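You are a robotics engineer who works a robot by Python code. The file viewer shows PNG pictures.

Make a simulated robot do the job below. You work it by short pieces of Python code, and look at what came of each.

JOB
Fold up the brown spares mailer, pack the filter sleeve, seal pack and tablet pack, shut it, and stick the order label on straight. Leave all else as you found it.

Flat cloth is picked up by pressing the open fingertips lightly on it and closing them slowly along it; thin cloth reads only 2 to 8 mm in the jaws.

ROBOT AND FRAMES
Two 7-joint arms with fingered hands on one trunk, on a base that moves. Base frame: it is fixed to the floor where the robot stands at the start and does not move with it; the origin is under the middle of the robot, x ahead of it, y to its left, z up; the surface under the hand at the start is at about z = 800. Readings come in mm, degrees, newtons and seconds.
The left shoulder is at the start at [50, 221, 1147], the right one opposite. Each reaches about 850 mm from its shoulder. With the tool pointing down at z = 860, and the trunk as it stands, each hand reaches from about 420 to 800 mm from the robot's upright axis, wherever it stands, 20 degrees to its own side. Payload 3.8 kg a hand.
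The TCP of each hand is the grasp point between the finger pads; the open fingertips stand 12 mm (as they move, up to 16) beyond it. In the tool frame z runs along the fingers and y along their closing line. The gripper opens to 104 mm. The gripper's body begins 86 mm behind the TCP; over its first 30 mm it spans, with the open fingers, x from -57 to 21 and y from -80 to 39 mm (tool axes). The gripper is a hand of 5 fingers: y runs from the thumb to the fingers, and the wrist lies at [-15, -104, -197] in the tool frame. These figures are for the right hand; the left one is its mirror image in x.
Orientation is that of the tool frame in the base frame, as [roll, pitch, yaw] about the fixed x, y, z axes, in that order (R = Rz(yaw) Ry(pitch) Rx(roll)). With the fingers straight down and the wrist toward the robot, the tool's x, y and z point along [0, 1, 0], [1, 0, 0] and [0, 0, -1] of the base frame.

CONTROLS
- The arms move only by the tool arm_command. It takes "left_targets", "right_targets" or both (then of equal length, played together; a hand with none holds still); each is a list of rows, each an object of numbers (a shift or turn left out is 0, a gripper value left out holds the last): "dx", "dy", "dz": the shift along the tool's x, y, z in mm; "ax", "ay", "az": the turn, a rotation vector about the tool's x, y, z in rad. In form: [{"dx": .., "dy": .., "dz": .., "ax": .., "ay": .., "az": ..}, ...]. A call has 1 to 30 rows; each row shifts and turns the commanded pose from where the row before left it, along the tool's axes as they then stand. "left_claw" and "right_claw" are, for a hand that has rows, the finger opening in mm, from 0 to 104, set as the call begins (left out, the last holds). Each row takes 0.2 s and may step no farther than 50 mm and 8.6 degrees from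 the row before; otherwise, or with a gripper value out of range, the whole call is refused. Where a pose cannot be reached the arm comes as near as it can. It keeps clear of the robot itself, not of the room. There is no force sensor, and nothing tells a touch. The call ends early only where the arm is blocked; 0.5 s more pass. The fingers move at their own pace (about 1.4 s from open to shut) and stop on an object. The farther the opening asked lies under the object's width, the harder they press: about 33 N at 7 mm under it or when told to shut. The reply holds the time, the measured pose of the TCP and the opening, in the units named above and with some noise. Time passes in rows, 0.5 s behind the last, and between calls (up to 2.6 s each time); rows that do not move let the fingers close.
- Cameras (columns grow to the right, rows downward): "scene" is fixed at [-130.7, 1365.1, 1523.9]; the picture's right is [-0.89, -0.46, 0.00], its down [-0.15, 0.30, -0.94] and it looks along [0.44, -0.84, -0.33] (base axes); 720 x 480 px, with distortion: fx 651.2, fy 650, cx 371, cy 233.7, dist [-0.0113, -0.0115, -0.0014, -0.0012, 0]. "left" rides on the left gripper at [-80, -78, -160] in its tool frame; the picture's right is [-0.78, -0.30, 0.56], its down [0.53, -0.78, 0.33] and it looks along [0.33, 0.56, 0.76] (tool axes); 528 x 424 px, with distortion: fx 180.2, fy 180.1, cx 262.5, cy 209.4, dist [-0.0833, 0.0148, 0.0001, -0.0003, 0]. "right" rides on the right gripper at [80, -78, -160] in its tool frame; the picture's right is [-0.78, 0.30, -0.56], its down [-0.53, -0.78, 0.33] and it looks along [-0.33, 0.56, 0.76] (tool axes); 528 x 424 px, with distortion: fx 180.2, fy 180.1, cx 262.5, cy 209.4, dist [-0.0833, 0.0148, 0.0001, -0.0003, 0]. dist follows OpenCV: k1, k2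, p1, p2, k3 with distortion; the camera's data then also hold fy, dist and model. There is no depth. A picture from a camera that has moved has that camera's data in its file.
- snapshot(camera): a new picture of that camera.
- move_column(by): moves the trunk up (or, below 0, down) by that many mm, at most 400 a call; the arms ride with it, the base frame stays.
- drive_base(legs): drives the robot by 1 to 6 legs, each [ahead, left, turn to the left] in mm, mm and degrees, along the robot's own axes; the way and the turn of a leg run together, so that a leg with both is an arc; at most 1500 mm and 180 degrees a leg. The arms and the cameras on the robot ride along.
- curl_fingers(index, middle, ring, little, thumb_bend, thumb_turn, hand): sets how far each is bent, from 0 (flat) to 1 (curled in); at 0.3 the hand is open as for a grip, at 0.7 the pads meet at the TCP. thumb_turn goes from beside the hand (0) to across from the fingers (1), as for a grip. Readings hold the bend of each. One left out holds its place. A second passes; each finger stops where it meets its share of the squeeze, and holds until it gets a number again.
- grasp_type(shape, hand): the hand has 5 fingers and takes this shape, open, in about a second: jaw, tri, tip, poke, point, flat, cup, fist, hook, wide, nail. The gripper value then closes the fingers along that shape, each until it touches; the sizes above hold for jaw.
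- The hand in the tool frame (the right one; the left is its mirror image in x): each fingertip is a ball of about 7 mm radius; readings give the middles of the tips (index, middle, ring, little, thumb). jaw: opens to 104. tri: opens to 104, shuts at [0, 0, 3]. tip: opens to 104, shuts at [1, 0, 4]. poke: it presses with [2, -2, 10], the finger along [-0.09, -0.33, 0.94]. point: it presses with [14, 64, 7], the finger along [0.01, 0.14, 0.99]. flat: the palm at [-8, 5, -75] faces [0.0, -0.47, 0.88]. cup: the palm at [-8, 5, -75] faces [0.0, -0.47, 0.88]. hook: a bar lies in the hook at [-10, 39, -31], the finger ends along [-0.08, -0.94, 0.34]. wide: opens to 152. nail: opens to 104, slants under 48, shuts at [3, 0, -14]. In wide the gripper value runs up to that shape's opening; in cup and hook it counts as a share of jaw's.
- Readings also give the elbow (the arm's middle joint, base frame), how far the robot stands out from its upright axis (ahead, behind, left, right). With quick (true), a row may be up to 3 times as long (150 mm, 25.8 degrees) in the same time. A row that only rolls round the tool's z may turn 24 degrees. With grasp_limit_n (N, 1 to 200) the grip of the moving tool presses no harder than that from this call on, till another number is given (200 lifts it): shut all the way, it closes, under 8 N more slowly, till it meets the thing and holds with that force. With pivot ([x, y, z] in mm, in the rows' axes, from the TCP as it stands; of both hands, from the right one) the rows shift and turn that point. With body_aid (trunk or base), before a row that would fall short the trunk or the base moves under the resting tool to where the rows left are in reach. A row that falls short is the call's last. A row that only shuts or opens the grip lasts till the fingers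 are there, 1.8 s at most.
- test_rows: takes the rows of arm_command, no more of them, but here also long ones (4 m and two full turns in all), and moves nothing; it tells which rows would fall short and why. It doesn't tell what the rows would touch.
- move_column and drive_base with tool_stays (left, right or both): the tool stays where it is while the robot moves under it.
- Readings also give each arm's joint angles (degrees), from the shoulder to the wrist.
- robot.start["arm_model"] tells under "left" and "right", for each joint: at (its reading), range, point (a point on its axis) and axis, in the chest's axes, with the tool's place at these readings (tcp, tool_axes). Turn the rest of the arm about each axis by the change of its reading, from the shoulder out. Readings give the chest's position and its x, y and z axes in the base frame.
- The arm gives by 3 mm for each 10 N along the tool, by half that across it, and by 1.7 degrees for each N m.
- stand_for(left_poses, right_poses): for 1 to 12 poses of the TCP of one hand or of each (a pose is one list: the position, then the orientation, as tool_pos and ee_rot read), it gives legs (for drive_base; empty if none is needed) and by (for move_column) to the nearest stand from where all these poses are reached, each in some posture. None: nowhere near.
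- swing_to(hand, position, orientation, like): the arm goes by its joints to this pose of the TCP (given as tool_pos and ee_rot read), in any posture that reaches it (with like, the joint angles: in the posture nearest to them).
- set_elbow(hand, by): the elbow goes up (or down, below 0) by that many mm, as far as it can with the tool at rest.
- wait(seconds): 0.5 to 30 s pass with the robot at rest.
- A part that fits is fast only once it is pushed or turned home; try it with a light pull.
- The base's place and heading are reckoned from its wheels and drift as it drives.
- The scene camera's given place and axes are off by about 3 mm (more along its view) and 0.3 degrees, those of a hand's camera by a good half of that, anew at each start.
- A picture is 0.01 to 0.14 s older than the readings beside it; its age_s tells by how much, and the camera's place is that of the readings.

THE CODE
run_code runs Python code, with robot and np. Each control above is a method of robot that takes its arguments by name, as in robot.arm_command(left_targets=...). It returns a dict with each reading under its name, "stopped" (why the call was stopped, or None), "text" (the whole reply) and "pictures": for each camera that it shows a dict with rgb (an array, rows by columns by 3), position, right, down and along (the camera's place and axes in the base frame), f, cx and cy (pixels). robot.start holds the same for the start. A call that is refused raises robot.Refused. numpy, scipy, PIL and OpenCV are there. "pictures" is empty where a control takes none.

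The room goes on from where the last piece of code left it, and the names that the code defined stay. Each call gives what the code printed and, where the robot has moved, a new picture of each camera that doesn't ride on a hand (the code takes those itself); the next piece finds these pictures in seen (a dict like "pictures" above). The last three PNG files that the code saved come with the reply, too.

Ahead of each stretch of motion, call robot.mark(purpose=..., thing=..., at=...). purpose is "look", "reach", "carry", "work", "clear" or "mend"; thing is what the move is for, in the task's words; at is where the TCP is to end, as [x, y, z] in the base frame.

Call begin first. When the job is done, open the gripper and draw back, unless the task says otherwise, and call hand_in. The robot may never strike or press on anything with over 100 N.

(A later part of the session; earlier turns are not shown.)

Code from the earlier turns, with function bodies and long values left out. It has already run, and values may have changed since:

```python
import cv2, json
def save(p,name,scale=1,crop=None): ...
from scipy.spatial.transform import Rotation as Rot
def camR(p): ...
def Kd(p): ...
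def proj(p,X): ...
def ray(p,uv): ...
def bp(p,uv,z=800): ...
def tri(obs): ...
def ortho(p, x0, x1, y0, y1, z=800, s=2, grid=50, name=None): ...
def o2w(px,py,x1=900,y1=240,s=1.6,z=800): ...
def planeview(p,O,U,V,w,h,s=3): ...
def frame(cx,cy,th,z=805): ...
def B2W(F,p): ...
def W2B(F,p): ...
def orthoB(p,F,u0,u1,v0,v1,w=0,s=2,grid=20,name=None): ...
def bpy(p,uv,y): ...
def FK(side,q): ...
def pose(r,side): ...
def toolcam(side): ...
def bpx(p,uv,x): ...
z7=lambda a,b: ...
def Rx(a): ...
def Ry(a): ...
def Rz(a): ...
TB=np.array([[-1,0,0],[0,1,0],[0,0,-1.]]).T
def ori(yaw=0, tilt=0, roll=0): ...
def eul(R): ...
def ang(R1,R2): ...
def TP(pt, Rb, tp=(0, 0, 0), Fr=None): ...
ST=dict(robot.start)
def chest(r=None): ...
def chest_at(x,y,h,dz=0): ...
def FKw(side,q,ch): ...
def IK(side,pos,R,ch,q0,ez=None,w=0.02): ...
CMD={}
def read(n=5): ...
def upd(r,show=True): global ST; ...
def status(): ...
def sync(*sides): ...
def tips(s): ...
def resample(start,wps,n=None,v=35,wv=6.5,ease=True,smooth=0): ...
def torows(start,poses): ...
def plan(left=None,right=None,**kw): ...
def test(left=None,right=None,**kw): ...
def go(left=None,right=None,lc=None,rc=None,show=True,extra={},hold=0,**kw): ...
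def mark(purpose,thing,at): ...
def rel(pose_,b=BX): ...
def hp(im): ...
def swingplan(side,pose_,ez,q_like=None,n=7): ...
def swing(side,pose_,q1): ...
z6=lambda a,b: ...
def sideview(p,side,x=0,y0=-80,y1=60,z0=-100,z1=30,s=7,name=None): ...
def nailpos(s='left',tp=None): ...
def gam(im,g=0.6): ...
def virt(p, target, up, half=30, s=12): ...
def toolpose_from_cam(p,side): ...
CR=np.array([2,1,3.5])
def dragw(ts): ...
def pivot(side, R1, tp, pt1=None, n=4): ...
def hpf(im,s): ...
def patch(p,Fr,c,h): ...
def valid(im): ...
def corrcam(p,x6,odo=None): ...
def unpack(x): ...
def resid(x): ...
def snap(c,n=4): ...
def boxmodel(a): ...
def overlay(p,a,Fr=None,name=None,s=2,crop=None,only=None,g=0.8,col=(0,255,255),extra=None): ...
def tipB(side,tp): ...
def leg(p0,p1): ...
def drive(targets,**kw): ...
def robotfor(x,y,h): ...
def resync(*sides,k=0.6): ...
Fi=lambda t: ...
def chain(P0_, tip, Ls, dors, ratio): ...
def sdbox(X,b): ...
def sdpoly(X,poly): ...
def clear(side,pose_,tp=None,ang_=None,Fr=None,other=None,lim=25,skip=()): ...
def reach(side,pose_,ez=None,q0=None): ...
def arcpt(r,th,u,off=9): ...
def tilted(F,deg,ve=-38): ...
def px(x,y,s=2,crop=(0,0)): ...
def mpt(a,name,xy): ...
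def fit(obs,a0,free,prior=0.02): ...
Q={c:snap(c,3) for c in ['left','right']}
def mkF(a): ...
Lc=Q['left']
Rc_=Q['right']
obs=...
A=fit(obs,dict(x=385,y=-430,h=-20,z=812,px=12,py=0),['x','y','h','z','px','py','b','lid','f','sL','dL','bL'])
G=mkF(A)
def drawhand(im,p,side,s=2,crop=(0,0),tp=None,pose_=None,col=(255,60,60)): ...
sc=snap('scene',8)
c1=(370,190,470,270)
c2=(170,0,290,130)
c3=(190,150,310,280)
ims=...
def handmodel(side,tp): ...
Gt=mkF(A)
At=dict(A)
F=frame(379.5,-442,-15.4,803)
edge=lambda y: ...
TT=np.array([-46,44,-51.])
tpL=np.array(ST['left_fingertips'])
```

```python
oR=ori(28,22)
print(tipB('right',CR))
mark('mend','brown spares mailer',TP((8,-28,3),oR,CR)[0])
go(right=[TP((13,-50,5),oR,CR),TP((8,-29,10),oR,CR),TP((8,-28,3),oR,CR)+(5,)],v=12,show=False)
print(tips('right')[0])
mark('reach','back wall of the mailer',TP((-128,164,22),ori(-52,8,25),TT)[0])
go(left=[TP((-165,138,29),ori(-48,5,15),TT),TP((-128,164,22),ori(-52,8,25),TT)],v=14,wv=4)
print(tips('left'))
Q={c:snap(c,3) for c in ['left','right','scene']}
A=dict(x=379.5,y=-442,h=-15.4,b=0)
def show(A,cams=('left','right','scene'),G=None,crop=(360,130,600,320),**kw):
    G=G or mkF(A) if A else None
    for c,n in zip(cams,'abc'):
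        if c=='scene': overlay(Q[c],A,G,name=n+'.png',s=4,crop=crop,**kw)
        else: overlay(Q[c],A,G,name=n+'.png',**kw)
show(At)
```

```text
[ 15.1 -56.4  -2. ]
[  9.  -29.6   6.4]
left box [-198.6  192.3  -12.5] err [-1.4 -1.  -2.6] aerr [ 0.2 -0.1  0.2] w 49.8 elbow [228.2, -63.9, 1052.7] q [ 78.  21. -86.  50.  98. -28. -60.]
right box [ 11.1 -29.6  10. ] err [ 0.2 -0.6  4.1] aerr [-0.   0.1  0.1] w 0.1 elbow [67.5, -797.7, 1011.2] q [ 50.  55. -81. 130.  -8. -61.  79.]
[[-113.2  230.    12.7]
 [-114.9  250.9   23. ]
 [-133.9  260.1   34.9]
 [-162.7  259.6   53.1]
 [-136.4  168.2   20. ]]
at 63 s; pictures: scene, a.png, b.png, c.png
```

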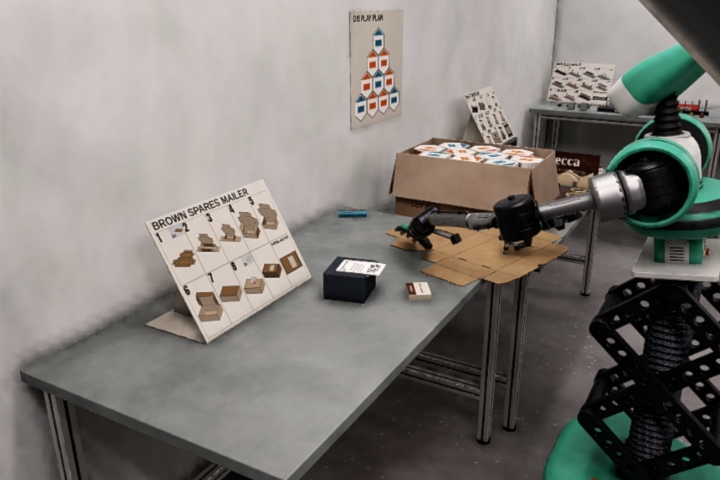

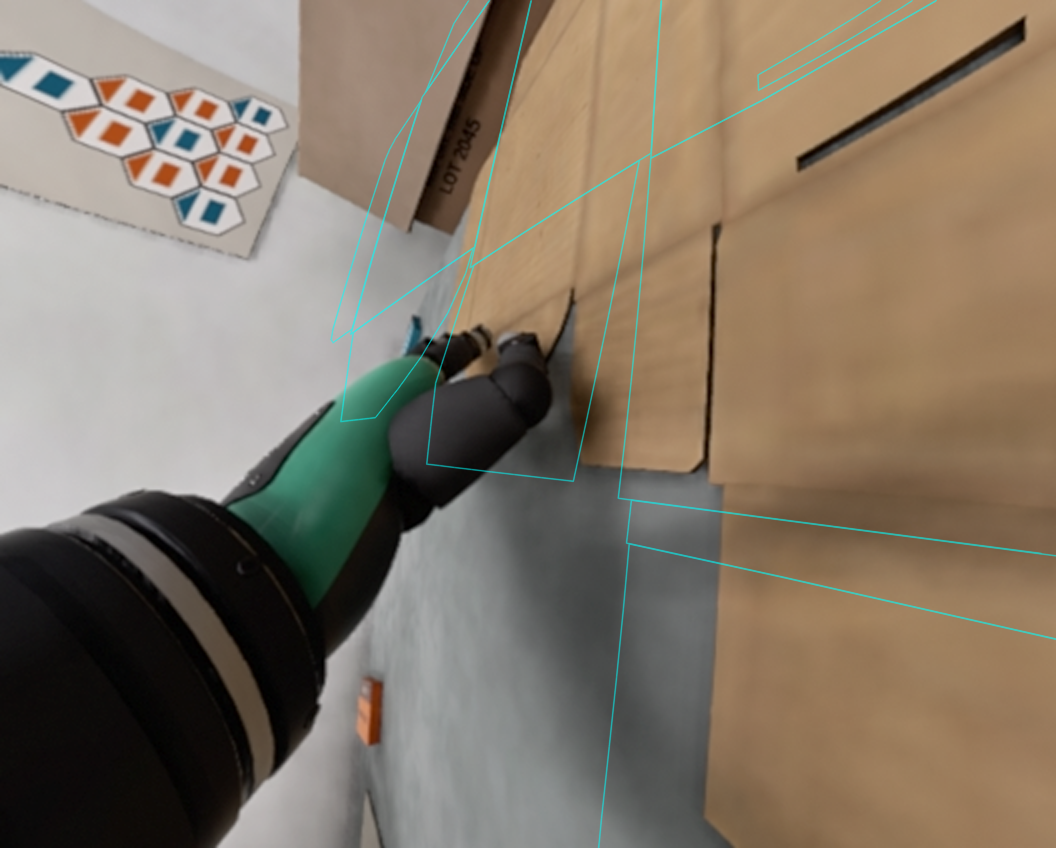

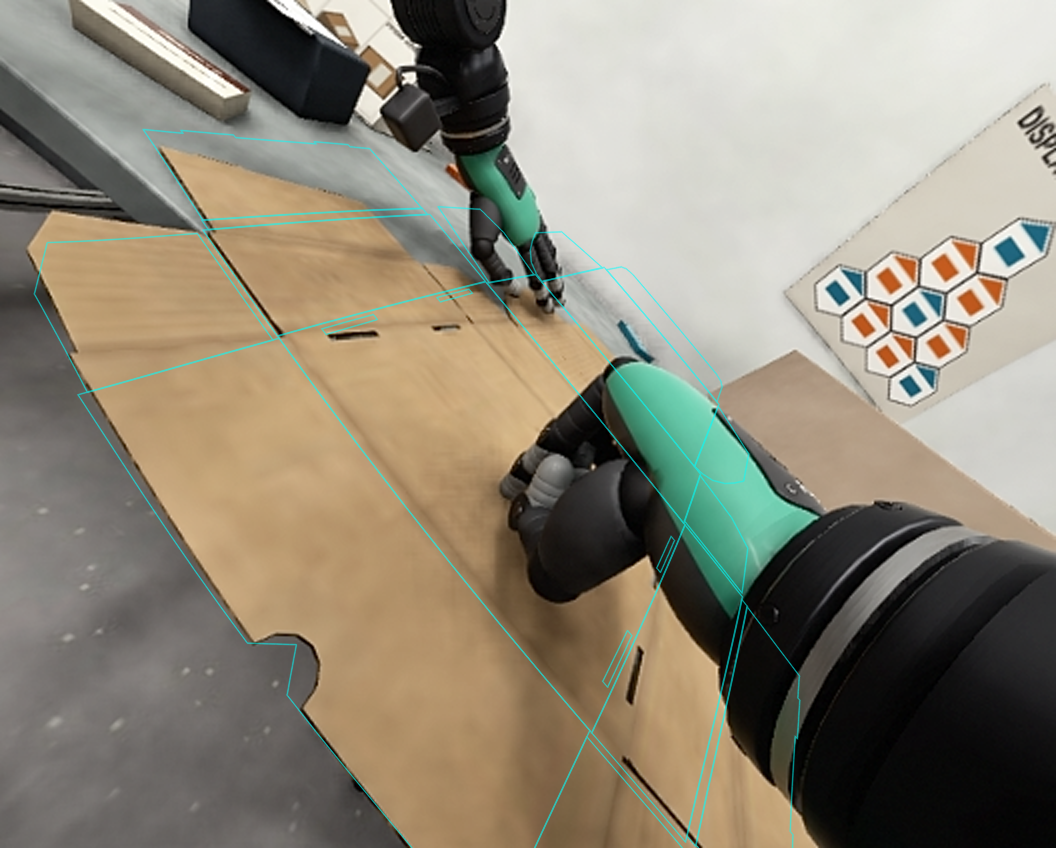

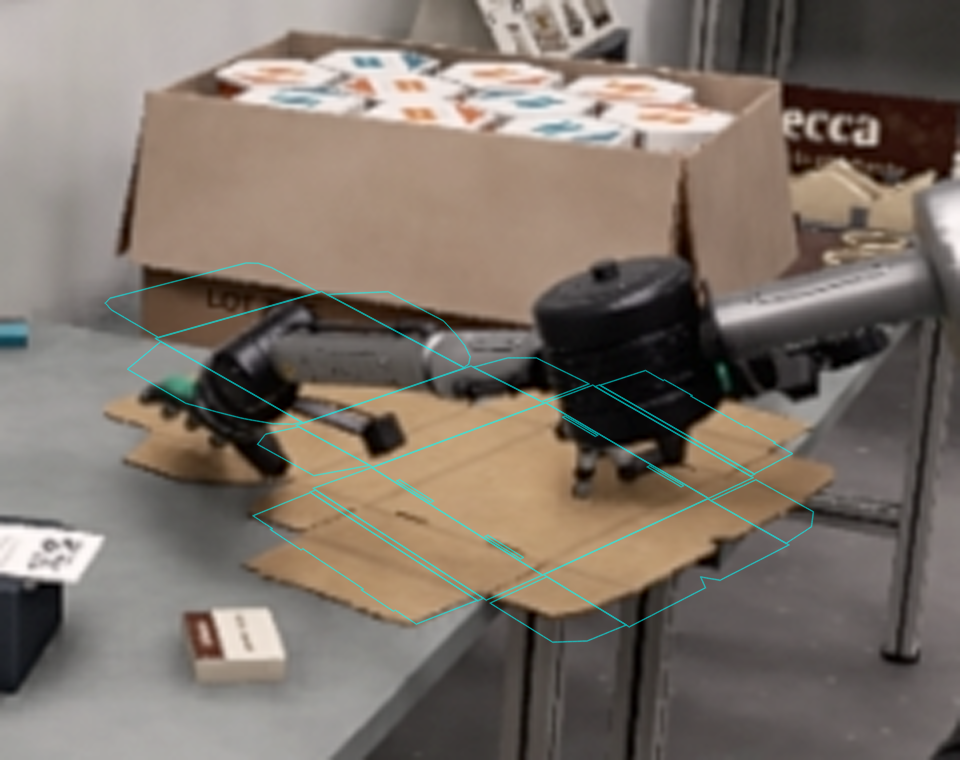

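```python
Lc=Q['left'];Rc_=Q['right']
obs=[(Lc,px(573,289),'lid',(-111,0)),(Lc,px(717,226),'base',(-120,80)),(Lc,px(799,164),'base',(-116.5,57)),(Lc,px(1024,29),'base',(-116.5,25)),(Lc,px(706,818),'iL',(73,71)),(Rc_,px(161,148),'iL',(-73,71)),(Rc_,px(281,334),'base',(-121,-80)),(Rc_,px(624,759),'base',(121,-80)),(Rc_,px(75,352),'f',(-120,73.5)),(Rc_,px(631,701),'base',(116.5,-57)),(Rc_,px(640,648),'base',(116.5,-25)),(Rc_,px(329,337),'base',(-116.5,-57)),(Rc_,px(253,641),'f',(-11,73.5)),(Rc_,px(303,709),'f',(11,73.5))]
A=fit(obs,dict(x=379.5,y=-442,h=-15.4,z=803),['x','y','h','z','f'])
F=frame(A['x'],A['y'],A['h'],803)
def vedge(u,Fr=None):
    Fr=Fr or F; p=B2W(Fr,(u,0,0)); d=Fr['R'][:,1]; return (edge(p[1])-p[0])/(d[0]-0.0243*d[1])
print([round(vedge(u)) for u in (-200,-120,0,120)])
def tiltedge(Fr,deg):
    a=B2W(Fr,(0,vedge(0,Fr),-2.5)); ax=np.array([-0.0243,-1,0]);ax/=np.linalg.norm(ax); M=Rot.from_rotvec(ax*np.radians(deg)).as_matrix()
    return dict(O=a+M@(Fr['O']-a),R=M@Fr['R'])
ROD=np.array([[-11,97,-23],[8.7,-3,-47],[25,-7,-55],[37,-8,-62],[-6,-3,-41.]]); IT=ROD[0]
G=tiltedge(F,20)
print('flap',W2B(F,B2W(G,mpt({'b':-3.5},'dL',(66,63)))),'ear',W2B(F,B2W(G,mpt({'b':-3.5},'bL',(56,74)))))
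ch=chest_at(-68,-352,-12.5); 
def reach(side,pose_,ez=None,q0=None,ch=None):
    q,e,a,el,wr=IK(side,*pose_,ch or chest(),np.array(ST[side+'_joint angles']) if q0 is None else q0,ez or ST[side+'_elbow'][2],w=0.005)
    return 'q %s e %.0f/%.0f el %s'%(np.round(q).astype(int),e,a,np.round(el))
oI=ori(-60,8)
for pt in [(-215,200,48),(-170,215,48),(-122,225,48)]:
    ps=TP(pt,oI,IT); print(pt,clear('left',ps,ROD,{'b':-3.5},G),reach('left',ps,ch=ch))
for th in (25,45,70,90,115):
    ps=TP(arcpt(150,th,-122,25),oI,IT); print(th,clear('left',ps,ROD,{'b':th}),reach('left',ps,ch=ch))
print(reach('right',TP((20,-66,-8),oR,CR),ch=ch))
```

```text
{'x': 377.2, 'y': -447.4, 'h': -16.3, 'z': 802.3, 'f': -0.6} res [ 0.4 -2.6 -0.3 -2.2  0.5  0.   1.2 -0.1 -0.7 -0.9 -0.5 -0.   1.8  0.2 -0.8 -4.6 -1.1  1.9 -2.1 -3.1 -0.8 -2.4  1.1  0.1  1.5 -1.3  0.  -3.4]
[-80, -59, -27, 5]
flap [-170.2  203.3   88. ] ear [-190.9  122.7   67. ]
(-215, 200, 48)  q [ 72  40 -63  44 114 -66 -77] e 0/0 el [ 280.  -30. 1053.]
(-170, 215, 48) dL:index 24 q [ 73  37 -66  45 113 -62 -72] e 0/0 el [ 288.  -47. 1053.]
(-122, 225, 48) dL:index -2,palm 13,middle 16 q [ 74  34 -69  47 112 -58 -67] e 0/0 el [ 293.  -63. 1053.]
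25 table:thumb 23 | lid:index 18 | dL:index -8,middle 10,palm 23 q [ 75  33 -71  46 114 -57 -69] e 0/0 el [ 294.  -66. 1053.]
45 lid:index 18 | dL:index -7,middle 10,palm 21 q [ 71  41 -62  63 104 -60 -57] e 0/0 el [ 279.  -26. 1053.]
70 lid:index 18 | dL:index -10,middle 9,palm 16 q [ 65  51 -53  82 100 -63 -46] e 0/0 el [ 250.   20. 1053.]
90 lid:index 19 | dL:index -9,palm 7,middle 9 q [ 57  59 -46  97  98 -63 -40] e 0/0 el [ 219.   56. 1053.]
115 lid:index 19 | dL:index -0,palm 7,middle 9 q [ 39  68 -31 112  98 -61 -36] e 0/0 el [ 169.   93. 1053.]
q [ 60  48 -99 133 -14 -65  85] e 0/0 el [  52. -809. 1011.]
at 63 s; pictures: none, as the robot has not moved
```

```python
def preride(pose_,b1):
    b0=ST['robot x, y, heading']; M=Rz(b0[2]-b1[2]); return np.array([b0[0],b0[1],0])+M@(pose_[0]-[b1[0],b1[1],0]),M@pose_[1]
b1=[-68,-352,-12.5]
stageL=preride(TP((-205,205,110),oI,IT),b1); print(stageL[0],clear('left',stageL,ROD,{}),reach('left',stageL))
oR=ori(28,20)
mark('mend','back wall of the mailer',stageL[0])
up=(CMD['left'][0]+[0,0,30],CMD['left'][1])
go([up,stageL],[TP((12,-35,20),oR,CR),TP((20,-66,18),oR,CR)],smooth=1,show=False)
upd(robot.grasp_type(shape='poke',hand='left'),False)
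upd(robot.curl_fingers(hand='left',index=0.0),False); print(ST['left_fingertips'],ST['left_bend'])
drive([b1],tool_stays='right'); status()
```

```text
[552.2 -94.  876.7]  q [ 71  40 -49  51 100 -73 -67] e 0/0 el [ 184.   32. 1053.]
[[-7.2, 36.6, 8.4], [9.2, -3.9, -47.2], [25.2, -7.1, -54.7], [36.5, -9.0, -61.5], [-6.7, -2.5, -40.8]] [0.44, 0.93, 0.95, 0.95, 1.0, 1.0]
legs [[33.4, 1.6, -10.1]]
now [-68.7, -350.0, -12.9]
left box [-285.6  169.4   72.6] err [ 2.7  0.3 -1.1] aerr [-0.1 -0.3  0.1] w 75.8 elbow [285.7, -16.0, 1088.5] q [ 81.  44. -74.  51. 120. -65. -70.]
right box [ 28.3 -66.   19.4] err [ 5.5  0.9 -1.5] aerr [-0.1 -0.2 -0.8] w 0.1 elbow [30.9, -808.4, 993.2] q [ 51.  50. -86. 137.  -7. -67.  74.]
at 70 s; pictures: scene
```

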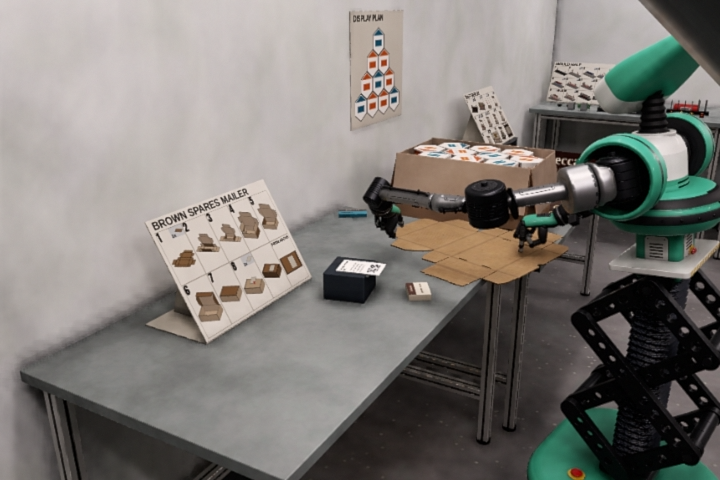

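```python
print(ST['left_fingertips'],ST['left_bend'])
sync()
mark('reach','back wall of the mailer',TP((-215,203,46),oI,IT)[0])
go([TP((-215,203,46),oI,IT)],[TP((20,-66,12),oR,CR)],v=20,hold=1)
resync(k=0.8)
print(ST['left_fingertips'],ST['left_bend'])
Q={c:snap(c,3) for c in ['left','right','scene']}
show(A)
```

```text
[[-9.1, 83.4, -11.3], [9.2, -3.9, -47.2], [25.2, -7.1, -54.7], [36.5, -9.0, -61.5], [-6.7, -2.5, -40.8]] [0.11, 0.93, 0.95, 0.95, 1.0, 1.0]
left box [-301.3  164.8    9.2] err [-0.4 -1.3 -0.5] aerr [0.2 0.1 0.3] w 84.7 elbow [283.7, -27.4, 1061.6] q [ 75.  42. -72.  44. 121. -63. -78.]
right box [ 23.2 -68.   15.3] err [ 0.5 -1.1  0.4] aerr [-0.2 -0.2 -0.2] w 0.1 elbow [31.2, -805.5, 990.0] q [ 51.  49. -86. 136.  -8. -67.  74.]
[[-11.8, 95.6, -23.9], [9.2, -3.9, -47.2], [25.2, -7.1, -54.7], [36.5, -9.0, -61.5], [-6.7, -2.5, -40.8]] [0.0, 0.93, 0.95, 0.95, 1.0, 1.0]
at 72 s; pictures: scene, a.png, b.png, c.png
```

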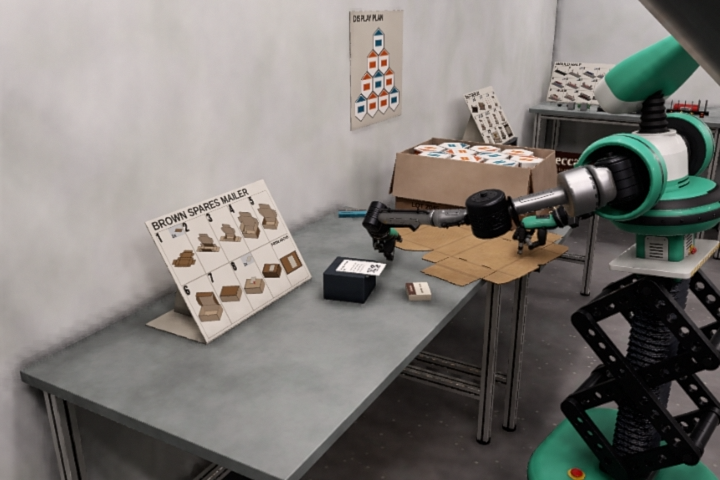

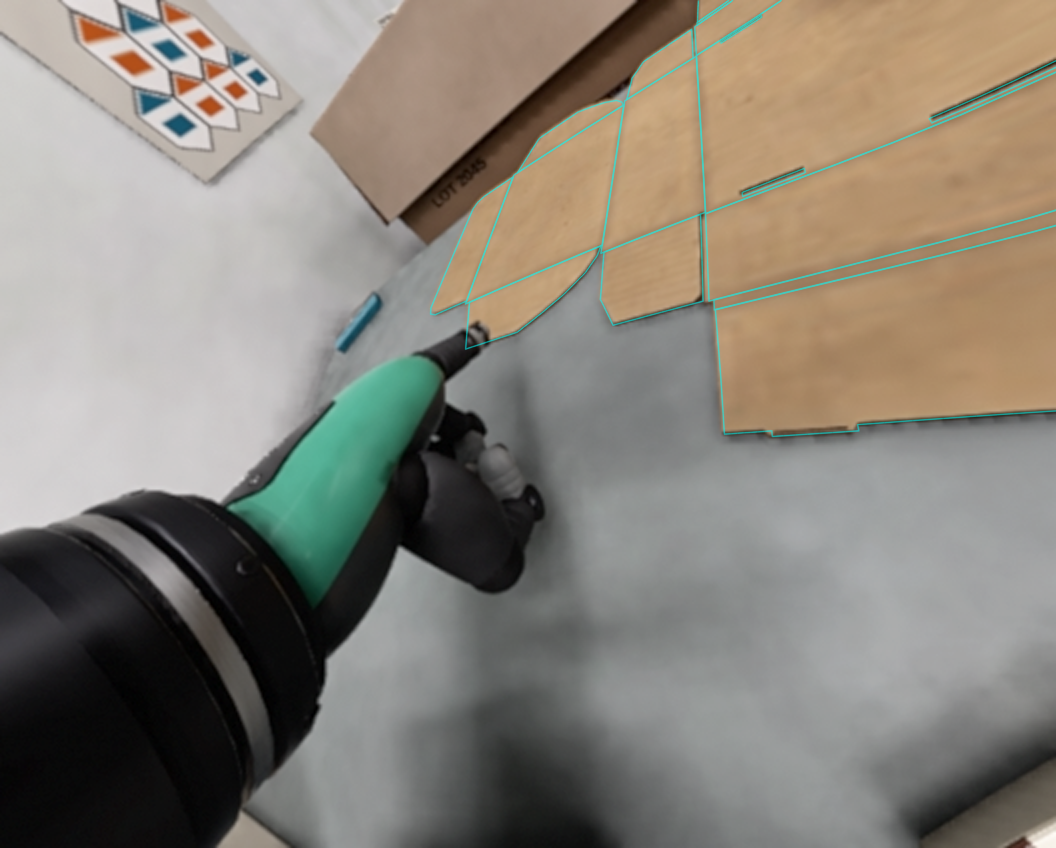

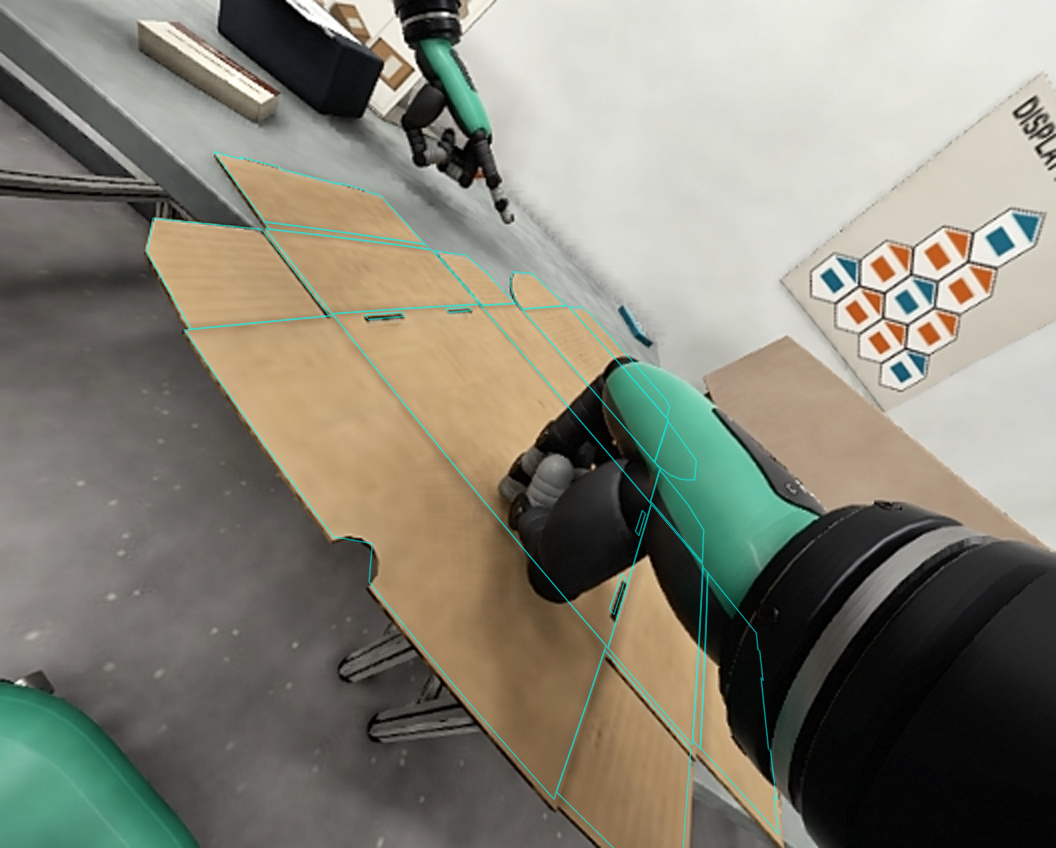

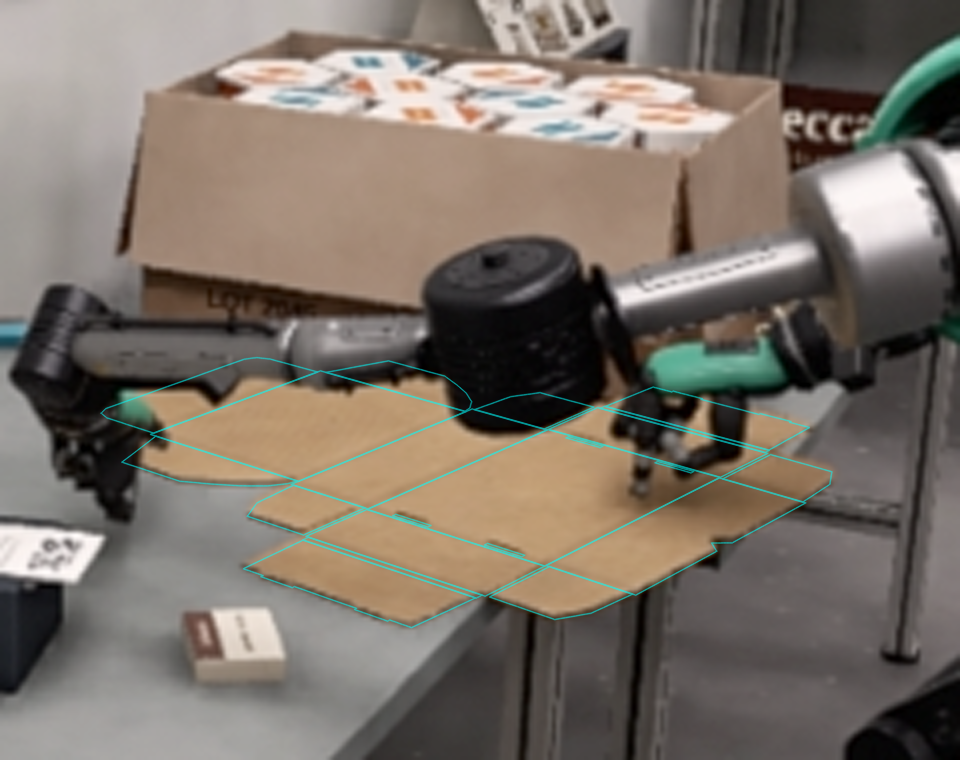

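```python
def lev(deg,pt=(20,-66,6.3)): return TP(W2B(F,B2W(tiltedge(F,deg),pt)),oR,CR)
mark('work','brown spares mailer',lev(22)[0])
go(right=[lev(d) for d in (0,8,15,22)],v=4.5,hold=1)
Q={c:snap(c,3) for c in ['left','right','scene']}
show({'b':-3.5},G=tiltedge(F,22))
```

```text
left box [-300.8  164.9    9.2] err [ 0.4 -0.1 -0.1] aerr [-0.  -0.1  0.1] w 84.5 elbow [283.7, -27.4, 1061.6] q [ 75.  42. -72.  44. 121. -63. -78.]
right box [ 22.1 -69.4  -5.5] err [-0.8 -2.3  1.9] aerr [0.1 0.2 0.3] w 0.1 elbow [25.9, -801.3, 982.5] q [ 48.  48. -87. 133. -12. -64.  75.]
at 74 s; pictures: scene, a.png, b.png, c.png
```

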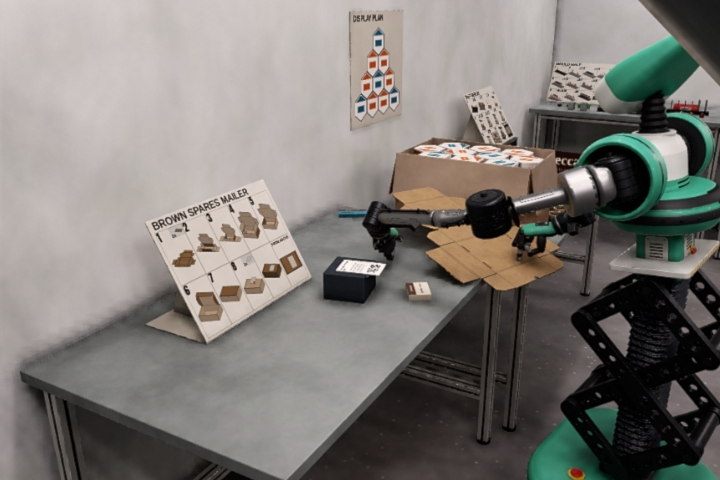

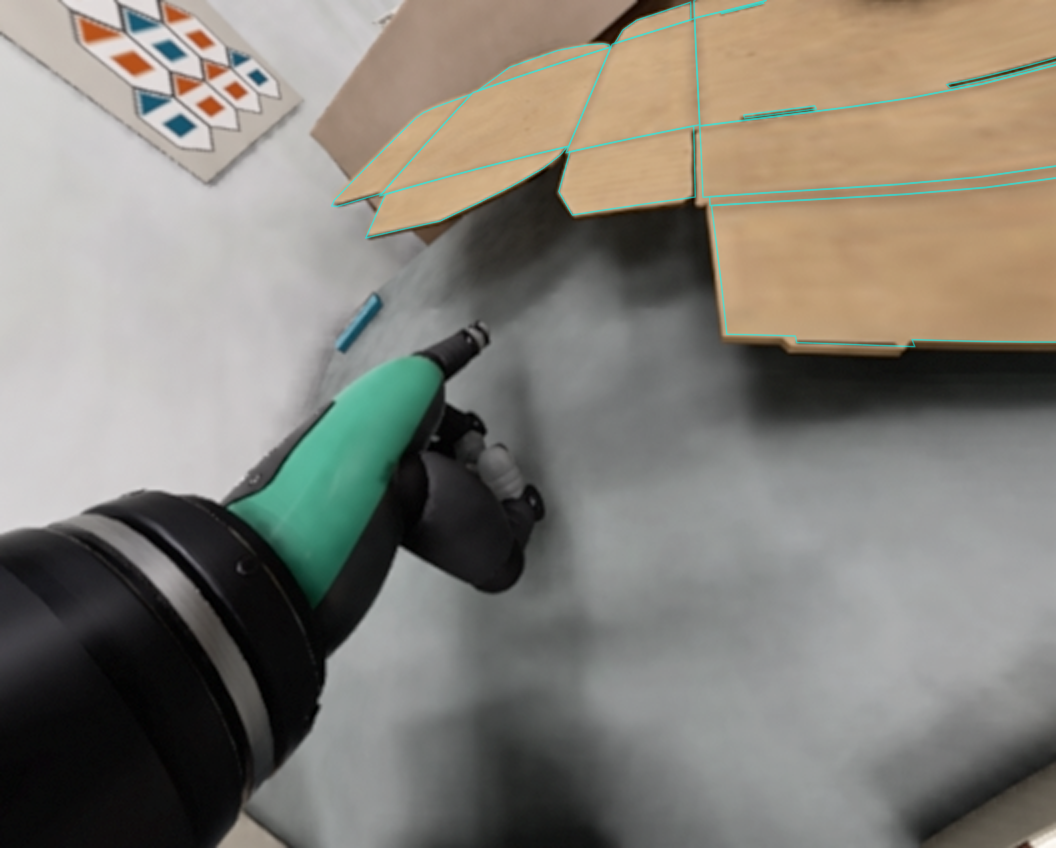

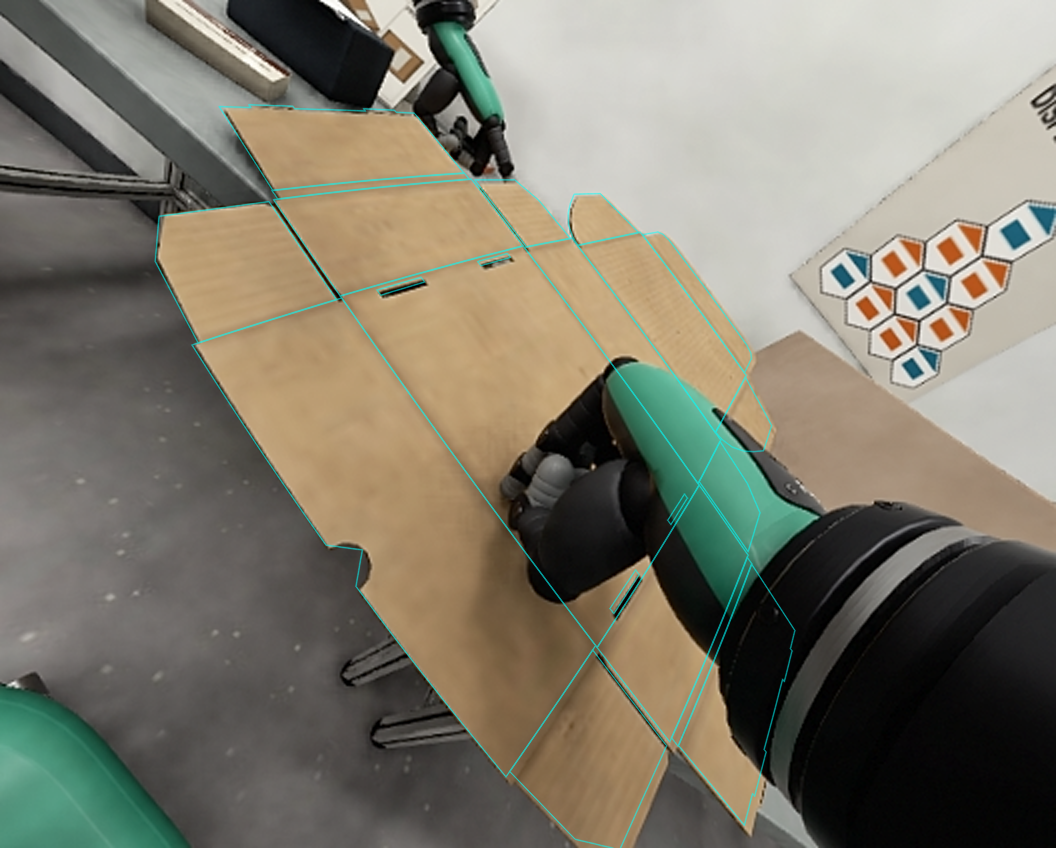

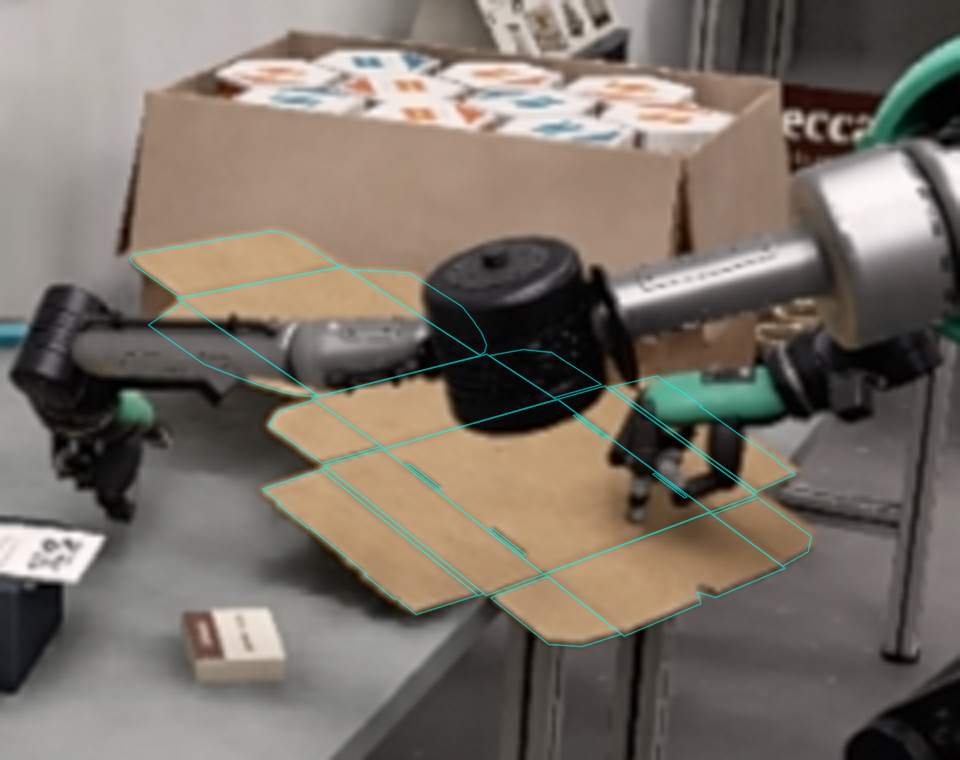

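```python
IT=np.array([-11.8,95.6,-23.9])
ps=TP((-122,228,46),oI,IT); print(clear('left',ps,None,{'b':-3.5},tiltedge(F,22)))
mark('reach','back wall of the mailer',ps[0])
go([ps],v=25,show=False)
mark('work','back wall of the mailer',TP((-5,38,3),oR,CR)[0])
go(right=[lev(17),lev(17,(15,-50,16)),lev(17,(-5,40,14)),lev(17,(-5,40,6))+(8,),lev(8,(-5,40,5.5))+(7,),TP((-5,40,2),oR,CR)+(7,)],v=25,hold=1)
print(tips('left')[0],tips('right')[0])
Q={c:snap(c,3) for c in ['left','right','scene']}
A['b']=25;A['dL']=10
show(A)
```

```text
dL:index 8,palm 9,middle 19
left box [-206.   192.5    8.4] err [ 1.   0.  -0.6] aerr [-0.1  0.2 -0.1] w 87.0 elbow [298.9, -66.8, 1059.0] q [ 77.  34. -76.  46. 118. -56. -69.]
right box [-3.4 38.6 10.5] err [-1.1 -0.5  5.6] aerr [0.3 0.3 0.3] w 0.1 elbow [78.2, -782.0, 997.2] q [ 58.  40. -82. 116.   3. -55.  68.]
[-118.7  227.8   48.5] [-4.5 37.1  7.9]
at 78 s; pictures: scene, a.png, b.png, c.png
```

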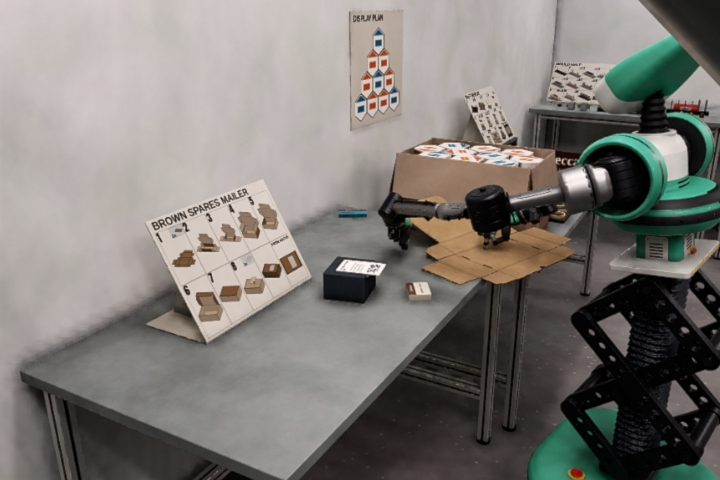

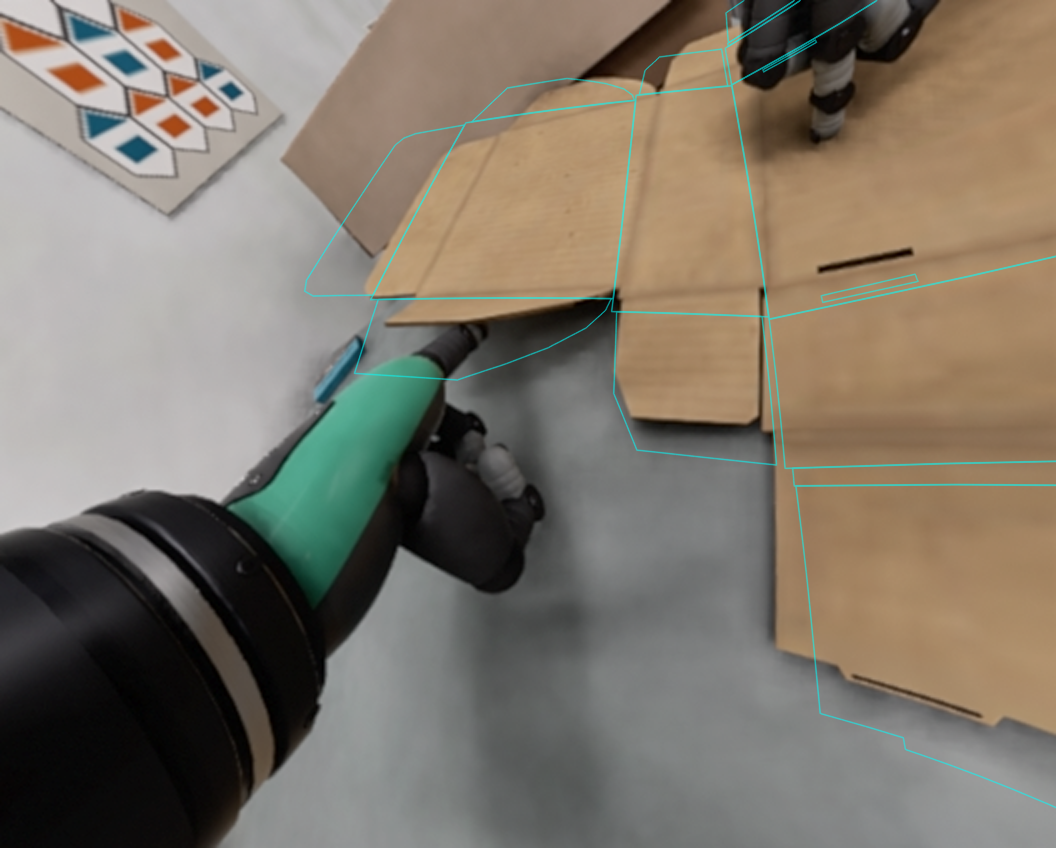

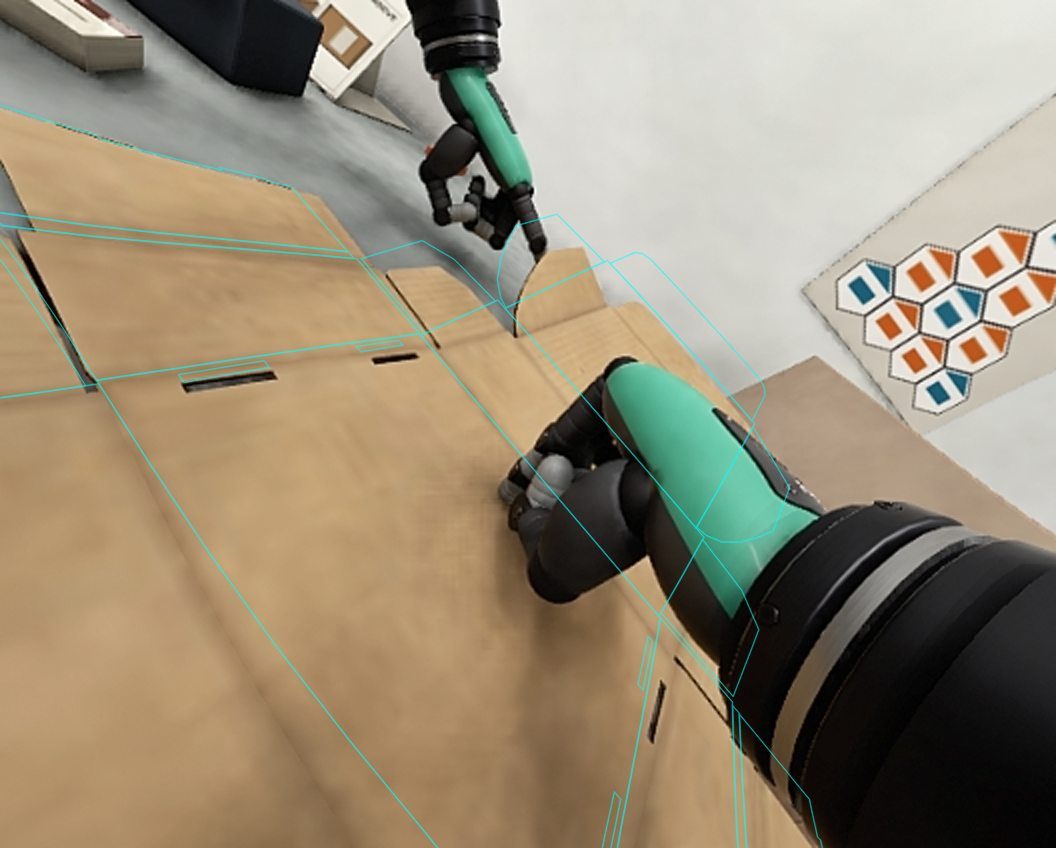

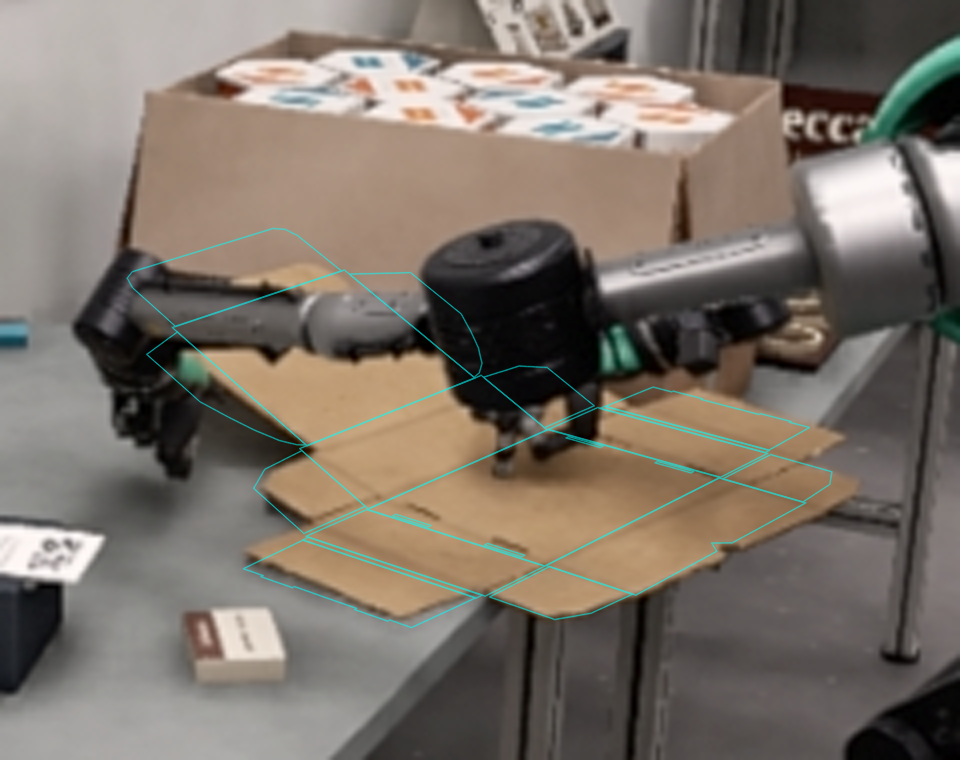

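```python
Lc=Q['left'];Rc_=Q['right'];Sc=Q['scene'];sp=lambda x,y:px(x,y,4,(360,130))
obs=[(Lc,px(617,289),'lid',(-111,0)),(Lc,px(762,289),'base',(-120,80)),(Lc,px(819,270),'base',(-116.5,57)),(Lc,px(912,251),'base',(-116.5,25)),(Lc,px(776,647),'iL',(73,71)),(Lc,px(386,324),'dL',(126,63)),(Lc,px(415,296),'lid',(-109,150)),(Lc,px(632,419),'bL',(56,74)),(Rc_,px(92,387),'base',(-121,-80)),(Rc_,px(676,659),'base',(121,80)),(Rc_,px(652,741),'base',(116.5,25)),(Rc_,px(663,683),'base',(116.5,57)),(Rc_,px(186,386),'base',(-116.5,-57)),(Rc_,px(415,356),'base',(-116.5,57)),(Rc_,px(515,336),'lid',(-111,0)),(Rc_,px(583,248),'dL',(126,63)),(Rc_,px(609,306),'lid',(-109,150)),(Sc,sp(843,437),'iR',(-73,71)),(Sc,sp(397,617),'iL',(-73,71))]
A=fit(obs,{**A,'px':0,'py':0},['x','y','h','z','px','py','b','lid','dL','bL'])
G=mkF(A); print('tip in blank',W2B(G,B2W(F,tips('left')[0])),'R',W2B(G,B2W(F,tips('right')[0])))
for n,xy in [('iR',(73,71)),('iR',(-73,71)),('dR',(126,63)),('dR',(66,63)),('t',(100,66))]: print(n,xy,B2W(G,mpt(A,n,xy)))
show(A)
```

```text
{'x': 364.8, 'y': -453.5, 'h': -20.8, 'z': 804.5, 'px': 0.6, 'py': 0.1, 'b': 11.3, 'lid': 5.7, 'dL': 32.6, 'bL': -2.1} res [ 1.6 -1.   0.5 -0.9  0.2  0.2  0.5  0.2 -0.2 -0.2 -1.7  0.1  1.8 -0.5 -0.9  0.3  0.6 -0.  -0.3 -0.7 -0.6 -1.   0.3  0.2 -0.2 -0.1 -0.  -0.  -0.3  1.5 -0.6
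 -0.5 -0.1  0.4  0.8 -0.7  1.1  0.2]
tip in blank [-146.4  227.7   44.5] R [-17.5  46.1   5.9]
iR (73, 71) [ 336.3 -734.7  804.7]
iR (-73, 71) [ 199.8 -682.9  803.2]
dR (126, 63) [ 556.1 -712.3  858. ]
dR (66, 63) [ 502.6 -691.9  839.9]
t (100, 66) [ 664.3 -674.2  885.8]
at 78 s; pictures: a.png, b.png, c.png
```

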